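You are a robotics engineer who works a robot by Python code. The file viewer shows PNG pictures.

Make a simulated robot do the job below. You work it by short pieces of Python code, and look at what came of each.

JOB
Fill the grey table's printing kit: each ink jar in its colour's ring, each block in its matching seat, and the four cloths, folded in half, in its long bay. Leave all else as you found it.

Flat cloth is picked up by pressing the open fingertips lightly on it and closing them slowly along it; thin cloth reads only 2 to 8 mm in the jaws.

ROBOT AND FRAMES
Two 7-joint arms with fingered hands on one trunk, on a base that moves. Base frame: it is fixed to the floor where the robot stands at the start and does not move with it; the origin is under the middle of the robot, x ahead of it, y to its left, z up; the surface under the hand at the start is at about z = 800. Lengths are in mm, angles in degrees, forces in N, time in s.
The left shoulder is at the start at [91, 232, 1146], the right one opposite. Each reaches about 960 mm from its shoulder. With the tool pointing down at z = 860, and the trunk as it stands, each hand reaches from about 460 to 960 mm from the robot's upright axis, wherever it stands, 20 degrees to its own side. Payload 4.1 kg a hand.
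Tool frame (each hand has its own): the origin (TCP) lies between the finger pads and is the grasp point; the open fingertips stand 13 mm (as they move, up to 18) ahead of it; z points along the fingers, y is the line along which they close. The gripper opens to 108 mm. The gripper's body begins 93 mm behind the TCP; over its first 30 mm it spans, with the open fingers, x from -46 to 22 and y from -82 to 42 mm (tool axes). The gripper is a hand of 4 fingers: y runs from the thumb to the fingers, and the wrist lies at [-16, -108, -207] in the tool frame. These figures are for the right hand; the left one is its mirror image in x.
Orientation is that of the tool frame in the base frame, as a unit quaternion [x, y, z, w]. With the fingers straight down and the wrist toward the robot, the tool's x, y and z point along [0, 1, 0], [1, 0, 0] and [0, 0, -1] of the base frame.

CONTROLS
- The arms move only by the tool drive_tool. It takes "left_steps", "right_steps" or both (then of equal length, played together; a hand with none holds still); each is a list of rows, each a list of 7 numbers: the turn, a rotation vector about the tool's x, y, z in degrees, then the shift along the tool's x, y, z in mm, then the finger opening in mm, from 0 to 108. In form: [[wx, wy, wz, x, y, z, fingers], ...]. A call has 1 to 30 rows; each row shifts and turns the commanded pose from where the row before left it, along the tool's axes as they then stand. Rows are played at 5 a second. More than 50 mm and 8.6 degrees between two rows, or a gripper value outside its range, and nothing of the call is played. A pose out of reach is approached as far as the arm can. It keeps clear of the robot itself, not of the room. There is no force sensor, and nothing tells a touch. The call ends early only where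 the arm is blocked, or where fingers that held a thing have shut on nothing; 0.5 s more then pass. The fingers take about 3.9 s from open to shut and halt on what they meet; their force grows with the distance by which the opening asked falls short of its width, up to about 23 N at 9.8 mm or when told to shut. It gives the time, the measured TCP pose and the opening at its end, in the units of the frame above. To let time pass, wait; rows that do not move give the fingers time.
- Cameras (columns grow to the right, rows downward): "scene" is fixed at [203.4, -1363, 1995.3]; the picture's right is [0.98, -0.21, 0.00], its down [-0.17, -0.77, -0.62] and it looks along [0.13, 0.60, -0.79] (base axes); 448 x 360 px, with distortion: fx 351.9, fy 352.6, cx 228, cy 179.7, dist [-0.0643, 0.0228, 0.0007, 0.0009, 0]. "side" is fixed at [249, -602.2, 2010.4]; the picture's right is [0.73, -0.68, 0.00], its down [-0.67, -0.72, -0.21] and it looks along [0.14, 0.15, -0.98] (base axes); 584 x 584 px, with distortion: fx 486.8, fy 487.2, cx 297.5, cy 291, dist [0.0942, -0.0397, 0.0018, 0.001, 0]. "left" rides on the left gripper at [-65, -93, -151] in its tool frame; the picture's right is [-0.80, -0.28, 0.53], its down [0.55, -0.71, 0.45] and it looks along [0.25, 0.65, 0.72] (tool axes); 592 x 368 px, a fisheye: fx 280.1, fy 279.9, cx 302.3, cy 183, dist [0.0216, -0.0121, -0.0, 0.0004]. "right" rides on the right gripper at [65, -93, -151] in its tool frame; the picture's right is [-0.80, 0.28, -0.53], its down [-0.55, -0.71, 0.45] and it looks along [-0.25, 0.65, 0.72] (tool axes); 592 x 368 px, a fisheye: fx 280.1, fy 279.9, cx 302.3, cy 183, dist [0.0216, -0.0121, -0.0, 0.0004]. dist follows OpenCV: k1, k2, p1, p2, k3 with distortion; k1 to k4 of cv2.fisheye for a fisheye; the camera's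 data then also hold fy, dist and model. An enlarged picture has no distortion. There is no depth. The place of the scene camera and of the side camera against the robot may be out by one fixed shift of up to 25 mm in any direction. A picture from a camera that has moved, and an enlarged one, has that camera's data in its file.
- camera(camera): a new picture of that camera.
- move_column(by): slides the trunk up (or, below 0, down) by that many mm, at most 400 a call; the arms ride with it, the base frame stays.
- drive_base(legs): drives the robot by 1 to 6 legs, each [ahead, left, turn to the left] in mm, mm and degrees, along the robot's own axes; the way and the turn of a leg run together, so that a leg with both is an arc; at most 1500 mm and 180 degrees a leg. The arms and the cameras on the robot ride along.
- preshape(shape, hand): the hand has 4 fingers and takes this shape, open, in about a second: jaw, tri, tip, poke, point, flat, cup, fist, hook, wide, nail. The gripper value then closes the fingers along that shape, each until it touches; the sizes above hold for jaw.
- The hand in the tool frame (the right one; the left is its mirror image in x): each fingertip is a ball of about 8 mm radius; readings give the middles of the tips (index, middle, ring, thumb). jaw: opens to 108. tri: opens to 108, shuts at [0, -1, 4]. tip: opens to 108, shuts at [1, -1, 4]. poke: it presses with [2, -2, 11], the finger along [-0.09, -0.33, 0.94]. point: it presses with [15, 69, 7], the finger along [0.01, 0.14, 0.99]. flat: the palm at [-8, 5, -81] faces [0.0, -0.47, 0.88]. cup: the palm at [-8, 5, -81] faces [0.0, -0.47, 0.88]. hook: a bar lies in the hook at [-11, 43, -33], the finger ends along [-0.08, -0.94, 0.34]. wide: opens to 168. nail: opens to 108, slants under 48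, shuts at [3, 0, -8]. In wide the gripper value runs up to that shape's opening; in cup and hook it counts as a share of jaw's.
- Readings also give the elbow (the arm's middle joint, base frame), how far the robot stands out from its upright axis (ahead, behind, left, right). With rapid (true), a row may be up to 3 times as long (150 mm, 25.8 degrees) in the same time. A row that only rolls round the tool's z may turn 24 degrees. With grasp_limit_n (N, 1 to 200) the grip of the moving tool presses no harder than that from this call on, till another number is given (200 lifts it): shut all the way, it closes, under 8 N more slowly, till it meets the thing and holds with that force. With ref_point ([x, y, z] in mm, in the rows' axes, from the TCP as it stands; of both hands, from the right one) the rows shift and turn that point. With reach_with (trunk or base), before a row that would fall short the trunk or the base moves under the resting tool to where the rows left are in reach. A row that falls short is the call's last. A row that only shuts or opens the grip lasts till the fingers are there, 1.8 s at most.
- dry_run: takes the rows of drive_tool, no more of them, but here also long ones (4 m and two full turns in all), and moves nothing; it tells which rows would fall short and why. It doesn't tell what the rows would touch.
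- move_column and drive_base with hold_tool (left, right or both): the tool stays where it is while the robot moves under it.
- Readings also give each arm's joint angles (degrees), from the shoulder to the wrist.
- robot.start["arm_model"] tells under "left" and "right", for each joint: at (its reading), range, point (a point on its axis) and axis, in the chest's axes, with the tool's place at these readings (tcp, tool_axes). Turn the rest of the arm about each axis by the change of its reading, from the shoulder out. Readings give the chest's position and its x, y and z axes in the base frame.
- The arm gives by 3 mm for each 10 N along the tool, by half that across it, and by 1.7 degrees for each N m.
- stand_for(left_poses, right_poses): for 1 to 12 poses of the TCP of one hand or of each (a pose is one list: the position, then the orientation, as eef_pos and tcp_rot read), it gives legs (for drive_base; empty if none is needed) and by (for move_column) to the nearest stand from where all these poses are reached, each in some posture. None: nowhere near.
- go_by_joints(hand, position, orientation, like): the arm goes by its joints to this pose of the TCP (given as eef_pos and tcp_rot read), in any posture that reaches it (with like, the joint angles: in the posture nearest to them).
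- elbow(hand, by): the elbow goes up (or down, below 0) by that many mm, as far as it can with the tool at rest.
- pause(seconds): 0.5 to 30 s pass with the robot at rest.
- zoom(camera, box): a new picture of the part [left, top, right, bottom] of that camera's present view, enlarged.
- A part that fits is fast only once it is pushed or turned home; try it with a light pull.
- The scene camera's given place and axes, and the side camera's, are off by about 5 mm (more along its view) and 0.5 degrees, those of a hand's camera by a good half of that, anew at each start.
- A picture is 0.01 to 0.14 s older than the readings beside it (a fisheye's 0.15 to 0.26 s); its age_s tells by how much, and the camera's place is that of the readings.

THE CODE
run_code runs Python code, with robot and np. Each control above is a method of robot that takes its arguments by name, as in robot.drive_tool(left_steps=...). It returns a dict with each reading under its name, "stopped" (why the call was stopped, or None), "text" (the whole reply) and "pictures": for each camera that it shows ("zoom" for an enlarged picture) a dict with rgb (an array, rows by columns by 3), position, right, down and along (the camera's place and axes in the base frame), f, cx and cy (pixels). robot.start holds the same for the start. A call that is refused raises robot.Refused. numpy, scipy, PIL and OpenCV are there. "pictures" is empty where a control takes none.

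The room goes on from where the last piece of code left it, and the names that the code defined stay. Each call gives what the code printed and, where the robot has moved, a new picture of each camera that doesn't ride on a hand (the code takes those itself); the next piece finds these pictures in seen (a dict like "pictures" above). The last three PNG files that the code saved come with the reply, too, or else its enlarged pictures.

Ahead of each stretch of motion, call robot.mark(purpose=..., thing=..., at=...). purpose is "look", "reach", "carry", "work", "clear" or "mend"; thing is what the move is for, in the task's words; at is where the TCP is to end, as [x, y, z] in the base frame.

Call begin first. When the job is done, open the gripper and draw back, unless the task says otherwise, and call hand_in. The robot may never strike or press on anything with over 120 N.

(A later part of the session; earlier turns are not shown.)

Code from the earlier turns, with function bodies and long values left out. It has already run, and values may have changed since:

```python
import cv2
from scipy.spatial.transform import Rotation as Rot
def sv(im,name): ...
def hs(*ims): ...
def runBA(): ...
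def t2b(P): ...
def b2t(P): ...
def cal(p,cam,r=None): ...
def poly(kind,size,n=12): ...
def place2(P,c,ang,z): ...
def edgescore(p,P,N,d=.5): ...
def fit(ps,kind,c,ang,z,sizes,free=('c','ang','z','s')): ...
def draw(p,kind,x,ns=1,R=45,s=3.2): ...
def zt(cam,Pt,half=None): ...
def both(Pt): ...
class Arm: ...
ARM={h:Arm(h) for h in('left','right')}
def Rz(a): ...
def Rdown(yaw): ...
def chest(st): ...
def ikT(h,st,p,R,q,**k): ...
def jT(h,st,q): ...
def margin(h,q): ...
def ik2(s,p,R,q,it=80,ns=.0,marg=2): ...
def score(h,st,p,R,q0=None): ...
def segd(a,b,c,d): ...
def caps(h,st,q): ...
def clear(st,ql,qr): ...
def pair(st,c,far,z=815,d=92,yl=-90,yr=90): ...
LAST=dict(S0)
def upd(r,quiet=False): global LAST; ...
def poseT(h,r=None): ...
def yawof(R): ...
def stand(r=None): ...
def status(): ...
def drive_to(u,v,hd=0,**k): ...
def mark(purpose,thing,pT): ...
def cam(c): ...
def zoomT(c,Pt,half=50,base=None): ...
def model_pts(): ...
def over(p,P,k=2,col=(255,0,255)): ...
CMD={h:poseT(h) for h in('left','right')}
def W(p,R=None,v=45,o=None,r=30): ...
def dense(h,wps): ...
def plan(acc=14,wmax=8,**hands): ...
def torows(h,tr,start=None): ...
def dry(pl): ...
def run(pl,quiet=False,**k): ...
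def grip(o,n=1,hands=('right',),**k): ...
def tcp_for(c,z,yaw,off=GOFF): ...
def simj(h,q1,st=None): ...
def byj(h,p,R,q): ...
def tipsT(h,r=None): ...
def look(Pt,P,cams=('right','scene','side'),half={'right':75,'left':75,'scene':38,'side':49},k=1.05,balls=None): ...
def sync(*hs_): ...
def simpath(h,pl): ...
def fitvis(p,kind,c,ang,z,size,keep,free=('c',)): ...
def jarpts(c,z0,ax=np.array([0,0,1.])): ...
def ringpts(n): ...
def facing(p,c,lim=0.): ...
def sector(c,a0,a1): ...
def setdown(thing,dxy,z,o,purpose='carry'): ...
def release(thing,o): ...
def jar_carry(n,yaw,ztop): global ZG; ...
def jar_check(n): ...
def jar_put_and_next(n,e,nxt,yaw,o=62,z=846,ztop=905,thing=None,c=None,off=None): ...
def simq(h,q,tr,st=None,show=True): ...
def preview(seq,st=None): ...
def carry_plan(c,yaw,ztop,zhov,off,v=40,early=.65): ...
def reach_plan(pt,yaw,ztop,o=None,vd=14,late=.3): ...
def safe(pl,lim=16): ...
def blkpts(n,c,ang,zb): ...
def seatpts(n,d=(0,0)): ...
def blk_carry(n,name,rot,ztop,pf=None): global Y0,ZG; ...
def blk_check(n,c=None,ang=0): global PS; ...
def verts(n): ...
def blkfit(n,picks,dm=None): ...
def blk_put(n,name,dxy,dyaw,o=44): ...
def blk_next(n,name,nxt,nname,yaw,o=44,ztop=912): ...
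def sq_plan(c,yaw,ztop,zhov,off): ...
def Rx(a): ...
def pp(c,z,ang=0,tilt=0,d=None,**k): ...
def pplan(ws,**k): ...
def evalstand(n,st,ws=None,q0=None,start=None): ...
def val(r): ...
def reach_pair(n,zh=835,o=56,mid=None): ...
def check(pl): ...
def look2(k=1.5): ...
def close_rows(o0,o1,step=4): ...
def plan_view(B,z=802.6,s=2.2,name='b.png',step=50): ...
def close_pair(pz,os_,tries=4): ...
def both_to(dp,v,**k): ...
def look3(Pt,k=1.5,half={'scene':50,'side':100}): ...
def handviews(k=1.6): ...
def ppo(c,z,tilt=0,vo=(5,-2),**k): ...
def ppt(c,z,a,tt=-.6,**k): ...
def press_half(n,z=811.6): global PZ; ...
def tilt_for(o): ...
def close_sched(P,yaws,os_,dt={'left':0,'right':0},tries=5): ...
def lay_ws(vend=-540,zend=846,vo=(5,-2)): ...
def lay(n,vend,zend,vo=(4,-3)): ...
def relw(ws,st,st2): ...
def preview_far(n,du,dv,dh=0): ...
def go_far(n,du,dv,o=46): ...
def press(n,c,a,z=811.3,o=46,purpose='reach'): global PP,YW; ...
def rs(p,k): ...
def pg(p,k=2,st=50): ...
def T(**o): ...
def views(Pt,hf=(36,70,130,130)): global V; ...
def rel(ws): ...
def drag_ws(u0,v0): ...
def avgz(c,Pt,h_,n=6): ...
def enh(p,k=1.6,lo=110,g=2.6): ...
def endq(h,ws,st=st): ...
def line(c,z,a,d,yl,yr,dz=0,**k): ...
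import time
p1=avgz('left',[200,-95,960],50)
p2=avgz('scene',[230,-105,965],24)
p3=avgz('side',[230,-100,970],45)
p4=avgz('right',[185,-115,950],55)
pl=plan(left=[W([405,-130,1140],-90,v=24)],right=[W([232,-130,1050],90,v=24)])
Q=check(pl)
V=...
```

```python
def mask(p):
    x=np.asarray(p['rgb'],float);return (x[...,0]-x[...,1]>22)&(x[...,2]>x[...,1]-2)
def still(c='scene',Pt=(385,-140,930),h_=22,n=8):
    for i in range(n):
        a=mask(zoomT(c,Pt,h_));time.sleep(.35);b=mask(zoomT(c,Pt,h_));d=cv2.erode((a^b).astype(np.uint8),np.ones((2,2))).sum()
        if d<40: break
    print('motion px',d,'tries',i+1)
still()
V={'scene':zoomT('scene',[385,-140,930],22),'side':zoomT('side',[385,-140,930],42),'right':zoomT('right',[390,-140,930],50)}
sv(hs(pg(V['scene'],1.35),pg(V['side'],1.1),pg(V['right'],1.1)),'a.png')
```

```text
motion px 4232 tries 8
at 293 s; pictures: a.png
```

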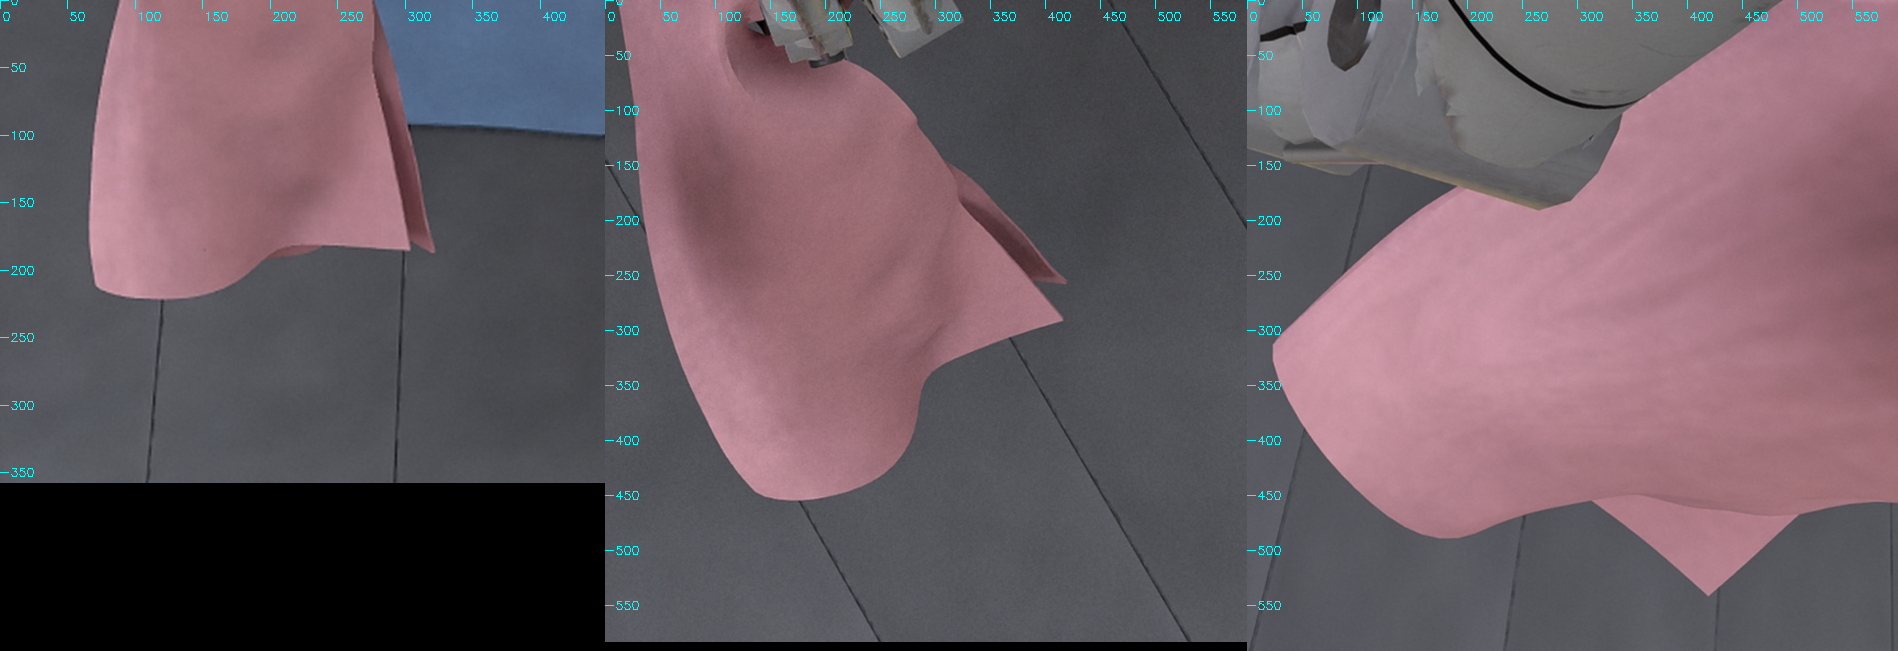

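```python
nr,_=T(scene=(300,187),side=(419,288),right=(438,541));print(nr,_)
nl,_=T(scene=(320,190),side=(423,255));print(nl,_)
def curve_match(ca,pts,cb,poly):
    poly=np.array(poly,float);s=np.r_[0,np.cumsum(np.linalg.norm(np.diff(poly,axis=0),axis=1))];t=np.arange(0,s[-1],2);D=np.c_[np.interp(t,s,poly[:,0]),np.interp(t,s,poly[:,1])]
    out=[]
    for p in pts:
        R_=[T(**{ca:p,cb:tuple(d)}) for d in D];i=np.argmin([x[1].sum() for x in R_]);out.append(R_[i][0]);print(p,D[i].round(),R_[i][0],R_[i][1])
    return np.array(out)
print('near edge');curve_match('scene',[(260,183),(220,182),(190,195),(160,215),(115,222),(70,212)],'side',[(419,288),(360,308),(305,330),(290,350),(287,390),(270,425),(230,450),(180,456),(143,450)])
print('side edge');curve_match('scene',[(294,150),(286,110),(278,70),(275,40)],'side',[(419,288),(380,243),(325,185),(315,155),(284,112)])
```

```text
[ 420.1 -170.8  957. ] [2.5 0.5 2.2]
[ 427.  -155.1  938.6] [0.9 0.9]
near edge
(260, 183) [358. 309.] [ 400.8 -164.9  951.3] [0. 0.]
(220, 182) [306. 329.] [ 383.1 -161.5  948.8] [0.1 0.1]
(190, 195) [288. 373.] [ 370.9 -172.4  951.2] [0. 0.]
(160, 215) [272. 422.] [ 358.5 -183.3  949.7] [0.1 0.1]
(115, 222) [217. 452.] [ 338.6 -180.9  943.4] [0.1 0.1]
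(70, 212) [144. 450.] [ 317.7 -165.5  935. ] [0.5 0.5]
side edge
(294, 150) [330. 190.] [ 412.9 -114.7  925.4] [0. 0.]
(286, 110) [326. 186.] [ 411.3 -126.2  958.8] [0.1 0.1]
(278, 70) [326. 186.] [ 410.  -140.2  993.3] [0.4 0.4]
(275, 40) [332. 192.] [ 410.1 -153.8 1021. ] [0. 0.]
at 293 s; pictures: none, as the robot has not moved
```

```python
def Rlev(a,h='right',pitch=0):
    z=np.array([np.cos(np.radians(a)),np.sin(np.radians(a)),0]);x=np.array([0,0,1.]) if h=='right' else np.array([0,0,-1.]);y=np.cross(z,x)
    R=np.c_[x,y,z];sg=1 if h=='right' else -1
    return R@Rot.from_euler('y',sg*pitch,degrees=True).as_matrix()   # pitch>0: fingers point upward
print(Rlev(90,'right',20)[:,2],Rlev(-90,'left',20)[:,2])
sync();L0=CMD['left'][0].copy()
for yl in(-160,-175,-190):
  for Lp in([405,-130,1140],[430,-90,1140]):
    Lp=np.array(Lp,float);d=yl+90;cn=Lp+Rz(d)@(np.array([423,-164,955])-L0);a=164+d
    zdir=Rlev(a)[:,2];g=cn+zdir*17+[0,0,17]
    pl=plan(left=[W((L0+Lp)/2,(yl-90)/2),W(Lp,yl),W(Lp,yl)],right=[W([260,-230,1010],Rot.from_matrix(CMD['right'][1]).as_matrix()@Rot.from_rotvec(Rot.from_matrix(CMD['right'][1].T@Rlev(a)).as_rotvec()*.55).as_matrix(),o=46,r=60),W(g-zdir*75,Rlev(a)),W(g,Rlev(a))])
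    print(yl,Lp,a,g);Q={h:simq(h,np.radians(LAST[h+'_joint angles']),pl[h]) for h in pl}
    print('   ',np.array([clear(stand(),a_,b_) for a_,b_ in zip(Q['left'],Q['right'])]).min(0),[round(min(margin(h,q).min() for q in Q[h])) for h in Q],caps('right',stand(),Q['right'][-1])[1][0].round())
```

```text
[0.  0.9 0.3] [ 0.  -0.9  0.3]
-160 [ 405. -130. 1140.] 94 [ 378.  -140.8  972.3]
  n 20 step [1. 1. 0. 2. 3. 3. 5.] min [  60.   59.  -50.   98.  104. -102.  -82.] max [ 68.  78. -48. 123. 126. -58. -15.] err 0.3
  n 20 step [4. 3. 3. 3. 5. 4. 2.] min [ 37.  18. -80.  87.  78. -48.  -5.] max [ 82.  37. -53. 120. 131. -13.   4.] err 0.3
    [ 85 170 191] [13, 24] [  30. -568. 1039.]
-160 [ 430.  -90. 1140.] 94 [ 403.  -100.8  972.3]
  n 20 step [1. 1. 1. 2. 3. 4. 5.] min [  60.   62.  -50.   93.  104. -106.  -87.] max [ 67.  78. -47. 123. 126. -58. -15.] err 0.1
  n 20 step [4. 3. 3. 4. 5. 4. 2.] min [ 40.  11. -80.  79.  78. -48.  -5.] max [ 82.  37. -53. 120. 129. -13.   4.] err 0.3
    [ 90 160 166] [9, 24] [  53. -526. 1040.]
-175 [ 405. -130. 1140.] 79 [ 376.2 -133.4  972.3]
  n 21 step [1. 2. 1. 2. 3. 4. 6.] min [  60.   55.  -50.   95.  104. -111.  -92.] max [ 70.  78. -48. 123. 126. -58. -15.] err 0.2
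  n 21 step [4. 5. 6. 3. 6. 9. 5.] min [ 42.  22. -80.  97.  78. -48.   4.] max [ 82.  40. -66. 120. 125.  25.  22.] err 0.3
    [ 89 170 189] [4, 24] [  61. -587. 1079.]
-175 [ 430.  -90. 1140.] 79 [401.2 -93.4 972.3]
  n 21 step [2. 1. 2. 2. 3. 4. 6.] min [  60.   59.  -51.   91.  104. -113.  -98.] max [ 70.  78. -47. 123. 126. -58. -15.] err 0.2
  n 21 step [ 7.  5. 11.  4.  9. 15.  8.] min [ 43.  15. -80.  90.  78. -48.   4.] max [ 82.  40. -67. 120. 125.  26.  26.] err 0.3
    [ 92 170 164] [2, 24] [  88. -546. 1085.]
-190 [ 405. -130. 1140.] 64 [ 376.3 -125.8  972.3]
  n 22 step [3. 2. 5. 2. 3. 4. 6.] min [  60.   55.  -59.   94.  104. -113. -106.] max [ 76.  78. -48. 123. 127. -58. -15.] err 0.2
  n 22 step [6. 7. 4. 5. 4. 4. 4.] min [ -3. -16. -80.  96.  27. -48.   4.] max [ 82.  39. -36. 122.  79. -17.  53.] err 0.2
    [ 91  70 189] [2, 7] [-149. -312.  947.]
-190 [ 430.  -90. 1140.] 64 [401.3 -85.8 972.3]
  n 22 step [4. 2. 7. 2. 3. 4. 7.] min [  60.   58.  -65.   91.  104. -113. -114.] max [ 79.  78. -47. 123. 127. -58. -15.] err 0.2
  n 22 step [6. 8. 4. 6. 5. 4. 5.] min [ -1. -21. -80.  87.  24. -48.   4.] max [ 82.  39. -36. 122.  79. -15.  52.] err 0.1
    [ 92  56 168] [2, 2] [-122. -286.  961.]
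at 293 s; pictures: none, as the robot has not moved
```

```python
def mixR(A,B,t): return A@Rot.from_rotvec(Rot.from_matrix(A.T@B).as_rotvec()*t).as_matrix()
yl=-152;Lp=L0.copy();d=yl+90;cn=Lp+Rz(d)@(np.array([423,-164,955])-L0);a=164+d
Ra=Rlev(a);zdir=Ra[:,2];g=cn+zdir*17+[0,0,17];print(cn,g,a)
pl=plan(wmax=6,left=[W(Lp,-128),W(Lp,yl)],right=[W([280,-235,1015],mixR(CMD['right'][1],Ra,.55),o=46,r=60,v=30),W(g-zdir*75,Ra,v=25)])
Q=check(pl)
assert all(min(margin(h,q).min() for q in Q[h])>2.5 for h in Q)
mark('mend','pink cloth',g)
r=run(pl);robot.pause(seconds=2)
V={'scene':zoomT('scene',cn,26),'side':zoomT('side',cn,45),'right':zoomT('right',cn,70)}
sv(hs(pg(V['scene'],1.35),pg(V['side'],1.1),pg(V['right'],1.1)),'a.png');sv(handviews(),'b.png')
```

```text
[ 384.1 -161.3  955. ] [ 380.6 -144.7  972. ] 102
  n 33 step [0. 1. 0. 1. 2. 2. 3.] min [ 60.  61. -50.  99. 104. -97. -76.] max [ 67.  78. -47. 123. 125. -58. -15.] err 0.3
  n 33 step [2. 1. 1. 2. 3. 1. 1.] min [ 42.  20. -80.  74.  78. -48. -11.] max [ 82.  35. -50. 120. 138. -36.   4.] err 0.3
  clear arm/torso/wall [ 78 170 195]
   every row is in reach
  left err [ 0.2 -0.5  0.1] [ 0.  -0.3  0.4]
  right err [-0.6 -0.9 -0.8] [-0.3  0.3 -0.1]
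  left err [-0.2 -0.1 -0.2] [ 0.1 -0.   0.2]
  right err [-0.4 -0.5 -0.1] [ 0.  -0.1  0.1]
t 300.9 stand [-199.2 -171.9  -18.9 1310. ]
  left [ 405.6 -130.4 1139.5] yaw -151.8 z [0.  0.1] open 0.0 q [ 67.  62. -48. 100. 126. -96. -76.] elb [ 309.  187. 1309.]
  right [ 395.7 -218.6  971.9] yaw 12.1 z [-12.  56.] open 44.3 q [ 42.  21. -49.  76. 136. -36.  -3.] elb [  33. -586. 1054.]
at 303 s; pictures: scene, side, a.png, b.png
```

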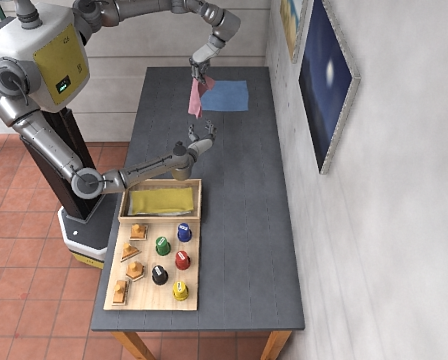

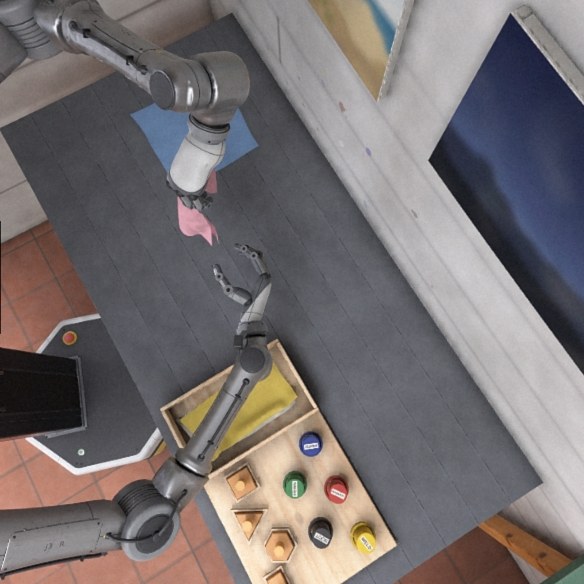

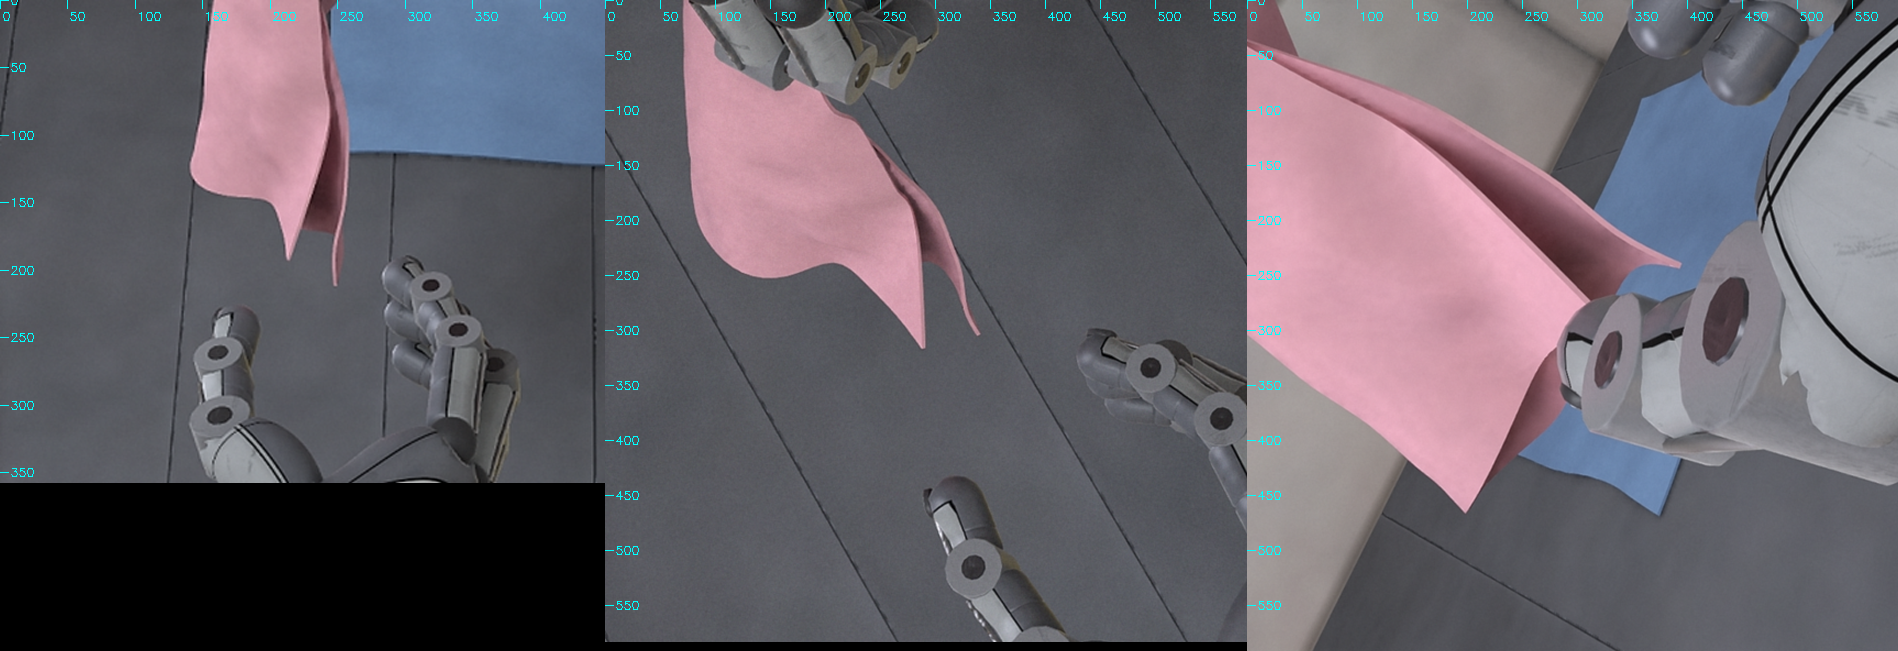

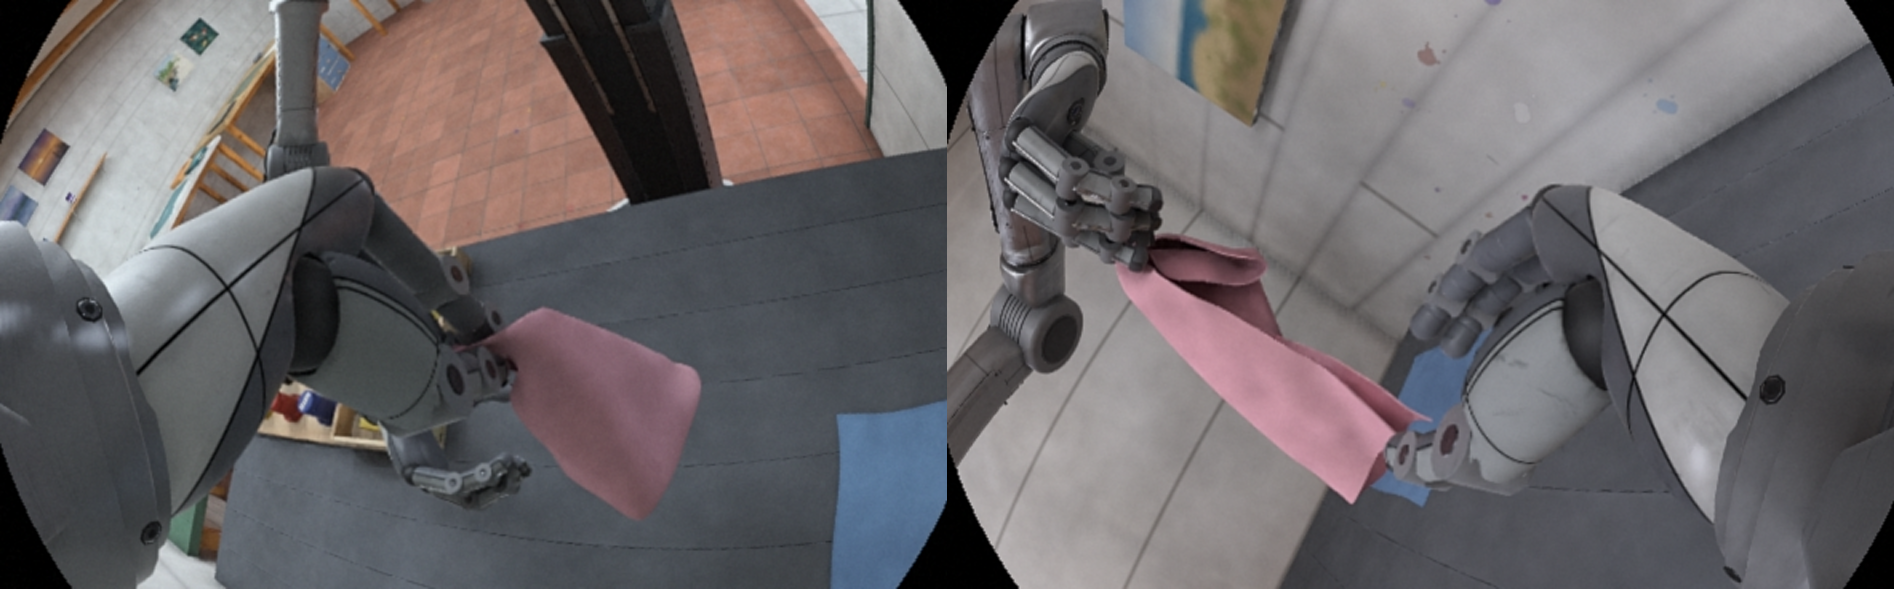

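```python
nr,_=T(scene=(214,192),side=(289,316));print(nr,_)
nl,_=T(scene=(248,211),side=(339,304),right=(394,242));print(nl,_)
print(T(scene=(248,211),side=(339,304)))
print('nr near edge');curve_match('scene',[(208,170),(203,152),(185,146),(155,143)],'side',[(289,316),(265,285),(235,252),(205,239),(150,252),(105,235),(82,190)])
print('nr side edge');curve_match('scene',[(225,165),(235,135),(243,105)],'right',[(330,290),(308,275),(230,200),(150,130),(70,85)])
print('nl side edge');curve_match('scene',[(249,190),(254,160),(258,125)],'right',[(394,242),(340,212),(280,170),(170,105),(70,65)])
print(tipsT('right'))
```

```text
[ 379.8 -167.   952.5] [0.5 0.5]
[ 396.8 -167.6  939.9] [0.3 0.5 0.5]
(array([ 396.6, -167.7,  940.3]), array([0.3, 0.3]))
nr near edge
(208, 170) [244. 262.] [ 375.3 -137.9  941.2] [0. 0.]
(203, 152) [229. 250.] [ 373.1 -134.9  950.7] [0. 0.]
(185, 146) [192. 242.] [ 363.1 -123.5  944.7] [0.1 0.1]
(155, 143) [140. 248.] [ 346.3 -113.3  937.8] [0.1 0.1]
nr side edge
(225, 165) [287. 255.] [ 385.6 -152.4  957.5] [0. 0.]
(235, 135) [242. 212.] [ 391.  -144.   970.1] [0. 0.]
(243, 105) [195. 169.] [ 395.6 -138.   984.6] [0. 0.]
nl side edge
(249, 190) [349. 217.] [ 397.8 -164.3  951.6] [0. 0.]
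(254, 160) [296. 181.] [ 400.8 -157.1  965.1] [0. 0.]
(258, 125) [234. 143.] [ 403.3 -149.2  981.2] [0. 0.]
[[ 424.3 -207.5  980.1]
 [ 425.2 -208.3  962.1]
 [ 425.3 -212.   945. ]
 [ 364.7 -221.7  968.8]]
at 303 s; pictures: none, as the robot has not moved
```

```python
sync();g=np.array([390.5,-145,955]);Ra=Rlev(100)
pl=plan(right=[W(g-Ra[:,2]*40,Ra,v=18,r=15),W(g,Ra,v=12)]);check(pl)
mark('mend','pink cloth',g)
r=run(pl,quiet=True)
V={'scene':zoomT('scene',g,22),'side':zoomT('side',g,40),'right':zoomT('right',g,70)}
sv(hs(pg(V['scene'],1.35),pg(V['side'],1.1),pg(V['right'],1.1)),'a.png')
```

```text
n 7 step [0. 1. 1. 1. 1. 2. 1.] min [ 40.  14. -53.  74. 134. -36.  -4.] max [ 42.  21. -49.  76. 136. -28.  -3.] err 0.2
   every row is in reach
at 305 s; pictures: scene, side, a.png
```

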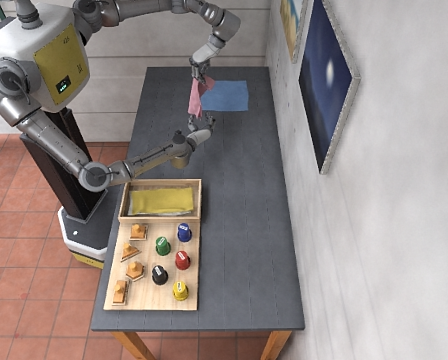

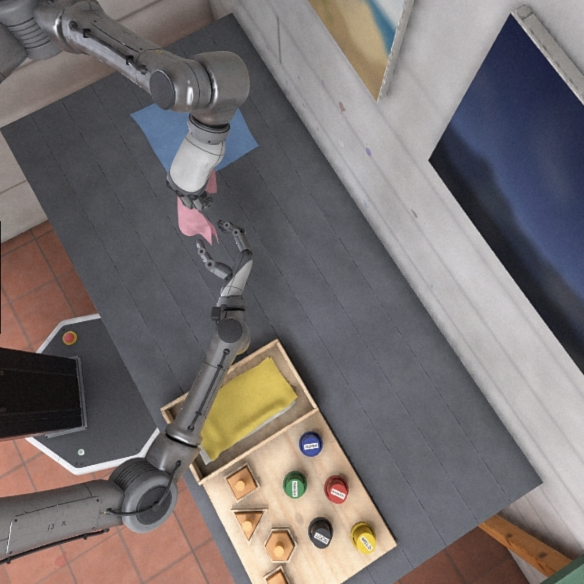

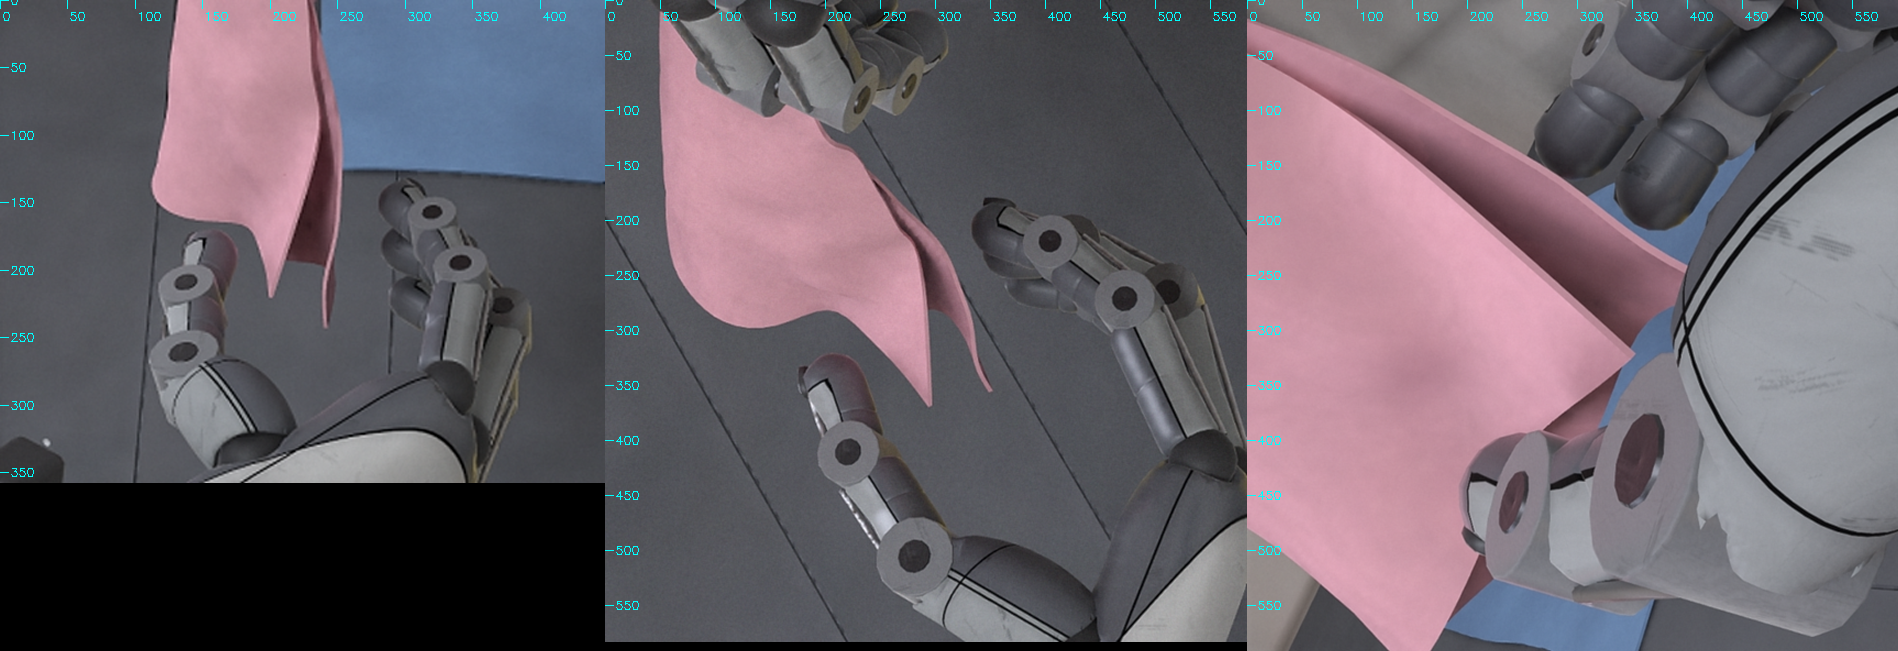

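```python
print(T(scene=(201,220),side=(296,368),right=(352,322)),T(scene=(241,242),side=(351,355)))
x,R=CMD['right'];x=x+R[:,2]*3
try: r=run({'right':[(x,R,34),(x,R,0),(x,R,0)]},quiet=True)
except RuntimeError as e: print(e)
print(LAST['right_fingertips'],LAST['right_opening'])
V={'scene':zoomT('scene',g,22),'side':zoomT('side',g,40),'right':zoomT('right',g,70)}
sv(hs(pg(V['scene'],1.35),pg(V['side'],1.1),pg(V['right'],1.1)),'a.png')
```

```text
(array([ 379.9, -166.3,  951.9]), array([0. , 0.3, 0.4])) (array([ 396.3, -166.8,  939.9]), array([0., 0.]))
[[10.0, 1.9, 3.6], [-9.6, 1.6, 4.2], [-27.6, 0.6, -0.6], [0.9, -9.1, 3.5]] 0.0
at 308 s; pictures: scene, side, a.png
```

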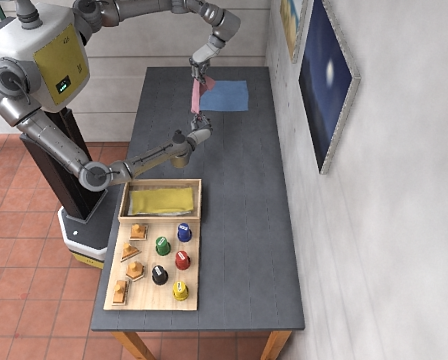

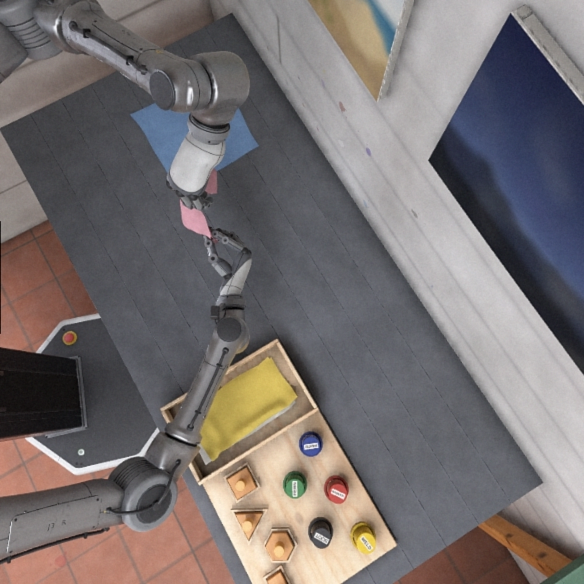

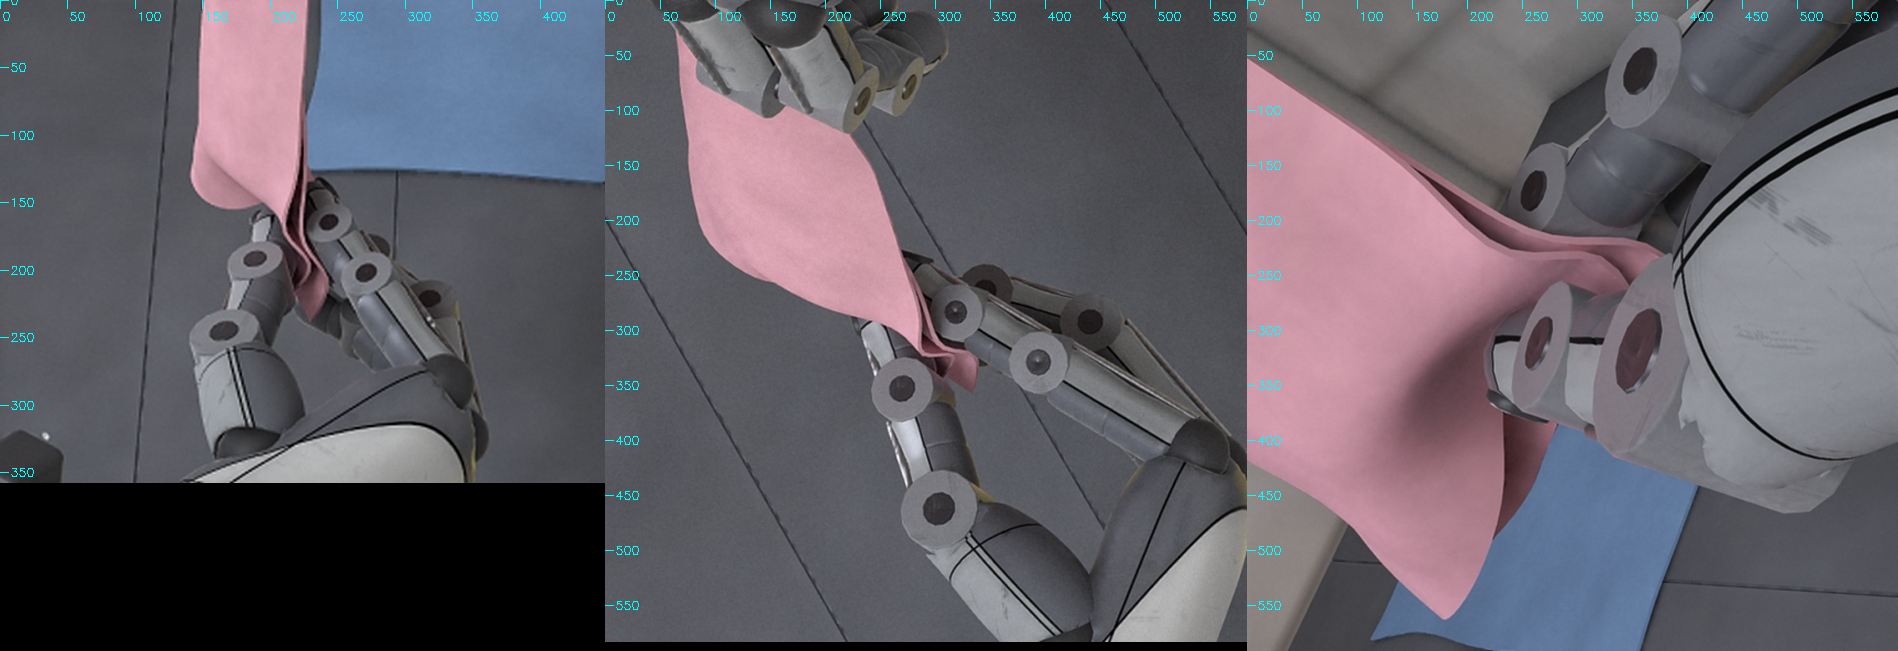

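```python
sync();st=stand()
def chain(h,poses,q=None,st=st,n=12):
    q=np.radians(LAST[h+'_joint angles']) if q is None else q
    c,Rc=chest(st);x,R,_,_=ARM[h].fk(q);p0,R0=c+Rc@x,Rc@R;out=[];E=[];M=[]
    for p,R in poses:
        p=np.array(p,float);e_=0;m_=99
        for t in np.linspace(0,1,n+1)[1:]:
            q,e=ikT(h,st,p0+(p-p0)*t,mixR(R0,R,t),q,it=30);e_=max(e_,e);m_=min(m_,margin(h,q).min())
        p0,R0=p,R;out.append(q);E.append(round(e_,1));M.append(round(m_))
    return out,E,M
def Ry(a): return Rot.from_euler('y',a,degrees=True).as_matrix()
R1=Rlev(100,'right',-75)
for yr in(-90,-65):
  for pr in(0,15):
    Rr=Rdown(yr)@Ry(pr)
    qr,E,M=chain('right',[((390,-190,1140),R1),((350,-250,1000),Rdown(0)@Ry(pr)),((145,-340,960),Rr),((145,-555,850),Rr)]);print('R',yr,pr,E,M,[np.degrees(q).round() for q in qr])
    Rl=Rdown(-90)@Ry(-pr)
    ql,E,M=chain('left',[((390,-40,1040),Rdown(-90)),((390,-20,980),Rdown(-30)@Ry(-60)),((390,-150,930),Rlev(-90,'left')),((350,-50,1000),Rdown(0)@Ry(-pr)),((350,-340,960),Rl),((350,-555,850),Rl)]);print('L',E,M,[np.degrees(q).round() for q in ql[2:]])
    print('  clear',clear(st,ql[2],qr[0]),[clear(st,a_,b_) for a_,b_ in zip(ql[3:],qr[1:])])
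```

```text
R -90 0 [np.float64(0.3), np.float64(54.8), np.float64(79.1), np.float64(174.8)] [2, 2, 2, 2] [array([ 146.,    4., -137.,  105.,  162.,   10.,   36.]), array([ 153.,  -21., -145.,  110.,  162.,   14.,   57.]), array([ 154.,  -21., -135.,  124.,  162.,  -22.,  146.]), array([ 134.,  -21., -145.,  124.,  132.,  -30.,  170.])]
L [np.float64(0.0), np.float64(0.0), np.float64(0.1), np.float64(140.6), np.float64(131.5), np.float64(0.0)] [20, 7, 2, 2, 2, 12] [array([ -2.,  46., -21., 102., 162., -13., -31.]), array([  94.,   74., -145.,  142.,  162.,   66.,  -28.]), array([ 112.,   28., -135.,  109.,  144.,   10.,  -29.]), array([  93.,   -1., -125.,   61.,  139.,   -8.,  -22.])]
  clear (175, 134, 292) [(133, 24, 342), (12, 11, 337), (-43, 84, 337)]
R -90 15 [np.float64(0.3), np.float64(37.8), np.float64(104.3), np.float64(223.1)] [2, 2, 2, 2] [array([ 146.,    4., -137.,  105.,  162.,   10.,   36.]), array([ 134.,   -3., -145.,  110.,  162.,   26.,   40.]), array([ 163.,  -21., -132.,  130.,  162.,  -14.,  155.]), array([ 148.,  -21., -145.,  133.,  162.,   -9.,  151.])]
L [np.float64(0.0), np.float64(0.0), np.float64(0.1), np.float64(88.5), np.float64(79.0), np.float64(0.1)] [20, 7, 2, 2, 2, 25] [array([ -2.,  46., -21., 102., 162., -13., -31.]), array([  98.,   76., -145.,  140.,  162.,   54.,  -17.]), array([  94.,   41., -112.,  101.,  132.,  -18.,  -24.]), array([ 78.,   2., -94.,  43., 128., -37., -33.])]
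  clear (175, 134, 292) [(188, 140, 336), (63, -20, 284), (43, 38, 284)]
R -65 0 [np.float64(0.3), np.float64(54.8), np.float64(90.3), np.float64(232.4)] [2, 2, 2, 2] [array([ 146.,    4., -137.,  105.,  162.,   10.,   36.]), array([ 153.,  -21., -145.,  110.,  162.,   14.,   57.]), array([ 160.,  -21., -137.,  130.,  162.,   -7.,  122.]), array([ 150.,  -21., -145.,  134.,  162.,   -6.,  120.])]
L [np.float64(0.0), np.float64(0.0), np.float64(0.1), np.float64(140.6), np.float64(131.5), np.float64(0.0)] [20, 7, 2, 2, 2, 12] [array([ -2.,  46., -21., 102., 162., -13., -31.]), array([  94.,   74., -145.,  142.,  162.,   66.,  -28.]), array([ 112.,   28., -135.,  109.,  144.,   10.,  -29.]), array([  93.,   -1., -125.,   61.,  139.,   -8.,  -22.])]
  clear (175, 134, 292) [(133, 24, 342), (21, -5, 337), (-2, 30, 337)]
R -65 15 [np.float64(0.3), np.float64(37.8), np.float64(120.8), np.float64(257.8)] [2, 2, 2, 2] [array([ 146.,    4., -137.,  105.,  162.,   10.,   36.]), array([ 134.,   -3., -145.,  110.,  162.,   26.,   40.]), array([ 163.,  -21., -139.,  136.,  162.,    7.,  126.]), array([ 153.,  -21., -145.,  138.,  162.,    3.,  126.])]
L [np.float64(0.0), np.float64(0.0), np.float64(0.1), np.float64(88.5), np.float64(79.0), np.float64(0.1)] [20, 7, 2, 2, 2, 25] [array([ -2.,  46., -21., 102., 162., -13., -31.]), array([  98.,   76., -145.,  140.,  162.,   54.,  -17.]), array([  94.,   41., -112.,  101.,  132.,  -18.,  -24.]), array([ 78.,   2., -94.,  43., 128., -37., -33.])]
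  clear (175, 134, 292) [(188, 140, 336), (82, -12, 284), (48, 20, 284)]
at 308 s; pictures: none, as the robot has not moved
```

```python
rng=np.random.default_rng(0)
def sols(h,p,R,st=st,n=40):
    out=[];lim=ARM[h].lim
    for i in range(n):
        q0=lim[:,0]+(lim[:,1]-lim[:,0])*rng.uniform(.15,.85,7);q0[2]=-abs(q0[2])
        q,e=ikT(h,st,p,R,q0,it=60,ns=.03)
        if e<1 and all(np.abs(q-o).max()>.35 for o in out): out.append(q)
    return sorted(out,key=lambda q:-margin(h,q).min())
for h,p,ys in(('right',(145,-555,850),(-30,-60,-90)),('right',(145,-340,960),(-30,-60,-90)),('right',(350,-555,850),(90,)),('right',(350,-340,960),(90,)),('left',(145,-555,850),(-90,30,60,90)),('left',(145,-340,960),(-90,30,60,90))):
    for y in ys:
        S=sols(h,p,Rdown(y),n=24);print(h,p,y,[(np.degrees(q).round().astype(int).tolist(),int(margin(h,q).min())) for q in S[:3]])
```

```text
right (145, -555, 850) -30 [([-11, 5, -16, 126, -13, -81, 23], 17), ([69, 60, -132, 130, -3, -72, 139], 13), ([28, 63, -82, 131, -1, -77, 103], 13)]
right (145, -555, 850) -60 [([-8, -3, -18, 119, -35, -89, 48], 19), ([86, 40, -128, 119, -139, 76, -20], 19), ([66, 53, -101, 121, -147, 89, -42], 16)]
right (145, -555, 850) -90 [([74, 45, -109, 111, -125, 90, -16], 25), ([-2, -7, -17, 110, -46, -103, 73], 11), ([96, 26, -141, 108, -110, 61, 0], 6)]
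right (145, -340, 960) -30 [([103, 17, -114, 131, -128, 84, -23], 12), ([-9, -13, -49, 131, -45, -103, 31], 10), ([75, 29, -89, 134, -139, 108, -51], 6)]
right (145, -340, 960) -60 [([87, 20, -99, 122, -116, 104, -16], 10), ([-9, -18, -37, 141, 119, 111, -148], 3), ([-9, -20, -48, 120, -62, -109, 53], 2)]
right (145, -340, 960) -90 [([86, 19, -98, 111, -101, 105, 3], 10), ([88, 20, -102, 134, 83, -104, -155], 9)]
right (350, -555, 850) 90 [([56, 41, -64, 70, 109, -69, -82], 46), ([58, 39, -78, 47, -54, 69, 73], 44), ([47, 31, -39, 44, -89, 84, 77], 31)]
right (350, -340, 960) 90 [([74, 35, -88, 74, -55, 52, 105], 58), ([82, 37, -91, 95, 117, -43, -51], 47), ([56, 30, -55, 96, 89, -72, -43], 43)]
left (145, -555, 850) -90 [([64, 7, -95, 92, 33, -45, 47], 29), ([79, 5, -112, 91, 28, -32, 72], 28), ([83, 3, -103, 74, -117, 27, -144], 25)]
left (145, -555, 850) 30 []
left (145, -555, 850) 60 []
left (145, -555, 850) 90 []
left (145, -340, 960) -90 [([85, 36, -97, 123, -134, 42, -127], 20), ([62, 37, -74, 122, -128, 58, -152], 20), ([97, 32, -130, 131, -2, -36, 104], 12)]
left (145, -340, 960) 30 [([90, 6, -96, 104, -107, 105, -14], 10), ([136, -13, -129, 103, -69, 48, -16], 9), ([123, -4, -118, 126, 88, -66, -167], 5)]
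left (145, -340, 960) 60 [([106, 2, -111, 94, -77, 85, 3], 24), ([88, 7, -95, 117, 93, -106, -152], 9), ([87, 6, -94, 93, -94, 107, 5], 7)]
left (145, -340, 960) 90 [([111, 2, -110, 107, 123, -74, -146], 25), ([113, 0, -124, 88, -50, 73, 11], 23), ([95, 6, -104, 86, -71, 93, 21], 22)]
at 308 s; pictures: none, as the robot has not moved
```

```python
sync();PR,RR=CMD['right'];PL,RL=CMD['left']
def exch(az,Pend,yr,pr,yl,phi=100,d=172,n=4):
    Rr=Rdown(yr)@Ry(pr);Rl=Rdown(yl);L=[];R=[]
    for t in np.linspace(0,1,n+1)[1:]:
        f=np.radians(phi*t**.85);pr_=PR+(np.array(Pend)-PR)*t
        e=np.array([np.sin(f)*np.cos(np.radians(az)),np.sin(f)*np.sin(np.radians(az)),np.cos(f)])
        R.append(W(pr_,mixR(RR,Rr,t),v=26,r=60));L.append(W(pr_+e*d,mixR(RL,Rl,t),v=26,r=60))
    return plan(wmax=7,left=L,right=R)
for az,Pend,yr,pr,yl in((140,(470,-170,1130),60,20,-100),(130,(470,-200,1130),55,20,-90),(120,(460,-220,1130),50,25,-80),(150,(480,-180,1130),70,20,-90)):
    pl=exch(az,Pend,yr,pr,yl);Q={h:simq(h,np.radians(LAST[h+'_joint angles']),pl[h]) for h in pl}
    print('  ',np.array([clear(stand(),a_,b_) for a_,b_ in zip(Q['left'],Q['right'])]).min(0),[round(min(margin(h,q).min() for q in Q[h])) for h in Q],pl['left'][-1][0],np.degrees(Q['left'][-1]).round(),np.degrees(Q['right'][-1]).round())
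    a=yr-90;Rg=Rlev(a,'right');g2=np.array(Pend)+[0,0,-205]-Rg[:,2]*35
    ql,E,M=chain('left',[(g2-Rg[:,2]*90+[0,0,40],mixR(pl['left'][-1][1],Rg,.7)),(g2-Rg[:,2]*70,Rg),(g2,Rg)],q=Q['left'][-1]);print('   grasp',E,M,[np.degrees(q).round() for q in ql],[clear(st,q,Q['right'][-1]) for q in ql])
print((Rdown(60)@Ry(20))[:,2])
```

```text
n 23 step [1. 2. 1. 3. 2. 2. 3.] min [ 50.  62. -49. 100. 113. -96. -75.] max [ 67.  89. -44. 131. 128. -53. -34.] err 0.3
  n 23 step [3. 1. 1. 1. 1. 2. 2.] min [ 41.  12. -69.  59. 116. -62. -14.] max [ 91.  18. -54.  75. 136. -26.  -1.] err 0.3
   [113 171 199] [13, 28] [ 340.2  -61.1 1100.1] [ 50.  89. -49. 131. 113. -53. -34.] [ 91.  12. -69.  59. 116. -62. -14.]
   grasp [np.float64(0.0), np.float64(0.3), np.float64(0.0)] [3, 18, 38] [array([ -3.,  65., -40., 128.,   9.,  -7., -35.]), array([ -8.,  47., -35., 106.,  -2.,  22., -57.]), array([  3.,  45., -39.,  98.,   0.,  22., -55.])] [(152, 236, 209), (178, 245, 209), (149, 245, 209)]
  n 22 step [1. 3. 1. 3. 3. 3. 4.] min [ 51.  62. -51. 100. 105. -96. -75.] max [ 67.  89. -45. 131. 128. -50. -21.] err 0.3
  n 22 step [3. 1. 2. 1. 1. 2. 1.] min [ 41.  14. -72.  66. 115. -57.  -8.] max [ 91.  21. -54.  76. 136. -26.   1.] err 0.3
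   [115 171 199] [13, 28] [ 361.1  -70.2 1100.1] [ 51.  89. -51. 131. 105. -50. -21.] [ 91.  18. -72.  66. 115. -57.  -8.]
   grasp [np.float64(0.0), np.float64(0.3), np.float64(0.1)] [4, 20, 42] [array([  1.,  63., -42., 125.,   6.,  -6., -30.]), array([ -3.,  49., -39., 103.,  -4.,  26., -53.]), array([  7.,  45., -43.,  95.,  -3.,  25., -50.])] [(152, 239, 212), (178, 255, 212), (149, 255, 212)]
  n 21 step [1. 3. 1. 3. 5. 3. 6.] min [ 51.  62. -53. 100.  95. -96. -75.] max [ 67.  90. -45. 133. 127. -46.  -6.] err 0.3
  n 21 step [3. 1. 2. 1. 1. 2. 1.] min [ 41.  14. -73.  71. 118. -55.  -4.] max [ 89.  24. -54.  78. 136. -26.   3.] err 0.3
   [117 171 199] [11, 28] [ 375.3  -73.3 1100.1] [ 51.  89. -53. 133.  95. -46.  -6.] [ 89.  22. -73.  71. 118. -55.  -3.]
   grasp [np.float64(0.0), np.float64(0.3), np.float64(0.1)] [5, 23, 45] [array([  1.,  62., -43., 123.,  -1.,  -2., -22.]), array([ -0.,  49., -40., 100., -10.,  31., -46.]), array([ 10.,  45., -44.,  92.,  -9.,  30., -44.])] [(152, 237, 219), (177, 263, 219), (148, 263, 219)]
  n 24 step [1. 2. 1. 4. 3. 3. 4.] min [ 51.  62. -52. 100.  98. -96. -75.] max [ 67.  88. -45. 137. 127. -49. -12.] err 0.3
  n 24 step [3. 1. 1. 3. 1. 2. 3.] min [ 41.   3. -60.  39. 115. -77. -32.] max [ 92.  16. -54.  75. 136. -26.  -4.] err 0.1
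   [113 171 180] [7, 26] [ 333.3  -95.3 1100.1] [ 51.  87. -52. 137.  98. -49. -12.] [ 92.   3. -60.  39. 115. -77. -32.]
   grasp [np.float64(7.5), np.float64(0.0), np.float64(0.0)] [2, 2, 6] [array([  -3.,  -21.,   19.,  138.,   41.,  -88., -122.]), array([  -9.,  -17.,   24.,  122.,   72.,  -72., -163.]), array([   1.,  -14.,   24.,  113.,   69.,  -68., -162.])] [(152, 36, 180), (178, 77, 180), (149, 82, 180)]
[-0.3  0.2 -0.9]
at 308 s; pictures: none, as the robot has not moved
```

```python
pl=exch(130,(470,-200,1145),55,20,-90,phi=125,d=170,n=5);Q=check(pl)
assert all(min(margin(h,q).min() for q in Q[h])>2.5 for h in Q)
assert np.array([clear(stand(),a,b) for a,b in zip(Q['left'],Q['right'])]).min()>40
print([round(np.linalg.norm(a[0]-b[0])) for a,b in zip(pl['left'],pl['right'])])
mark('mend','pink cloth',pl['right'][-1][0])
r=run(pl);print(r['right_fingertips'])
views([425,-150,1060],hf=(46,95,140,140))
```

```text
n 22 step [2. 3. 1. 4. 4. 3. 5.] min [ 48.  62. -54. 100.  96. -96. -75.] max [ 67.  87. -45. 128. 128. -48. -19.] err 0.3
  n 22 step [3. 1. 2. 1. 1. 2. 1.] min [ 41.  14. -71.  66. 116. -58.  -8.] max [ 92.  22. -54.  77. 136. -26.   2.] err 0.1
  clear arm/torso/wall [ 77 171 199]
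   every row is in reach
[182, 175, 170, 167, 166, 166, 166, 166, 166, 166, 166, 166, 167, 167, 167, 167, 167, 167, 167, 167, 169, 170]
  left err [ 0.5 -0.   0.8] [-0.3 -0.   0. ]
  right err [0.4 0.8 0. ] [-0.2  0.  -0.2]
t 312.7 stand [-199.2 -171.9  -18.9 1309.1]
  left [ 381.   -93.3 1048.3] yaw -90.0 z [ 0.  -0.3] open 0.0 q [ 49.  82. -54. 128.  96. -48. -19.] elb [ 219.  308. 1310.]
  right [ 470.4 -199.2 1145. ] yaw 54.8 z [-16.   11.1] open 0.0 q [ 92.  19. -71.  68. 115. -58.  -7.] elb [ 182. -523. 1349.]
[[10.7, 4.2, 5.3], [-9.9, 1.0, 3.5], [-27.6, 0.6, -0.6], [0.7, -7.2, 2.7]]
at 313 s; pictures: scene, side, a.png, b.png
```

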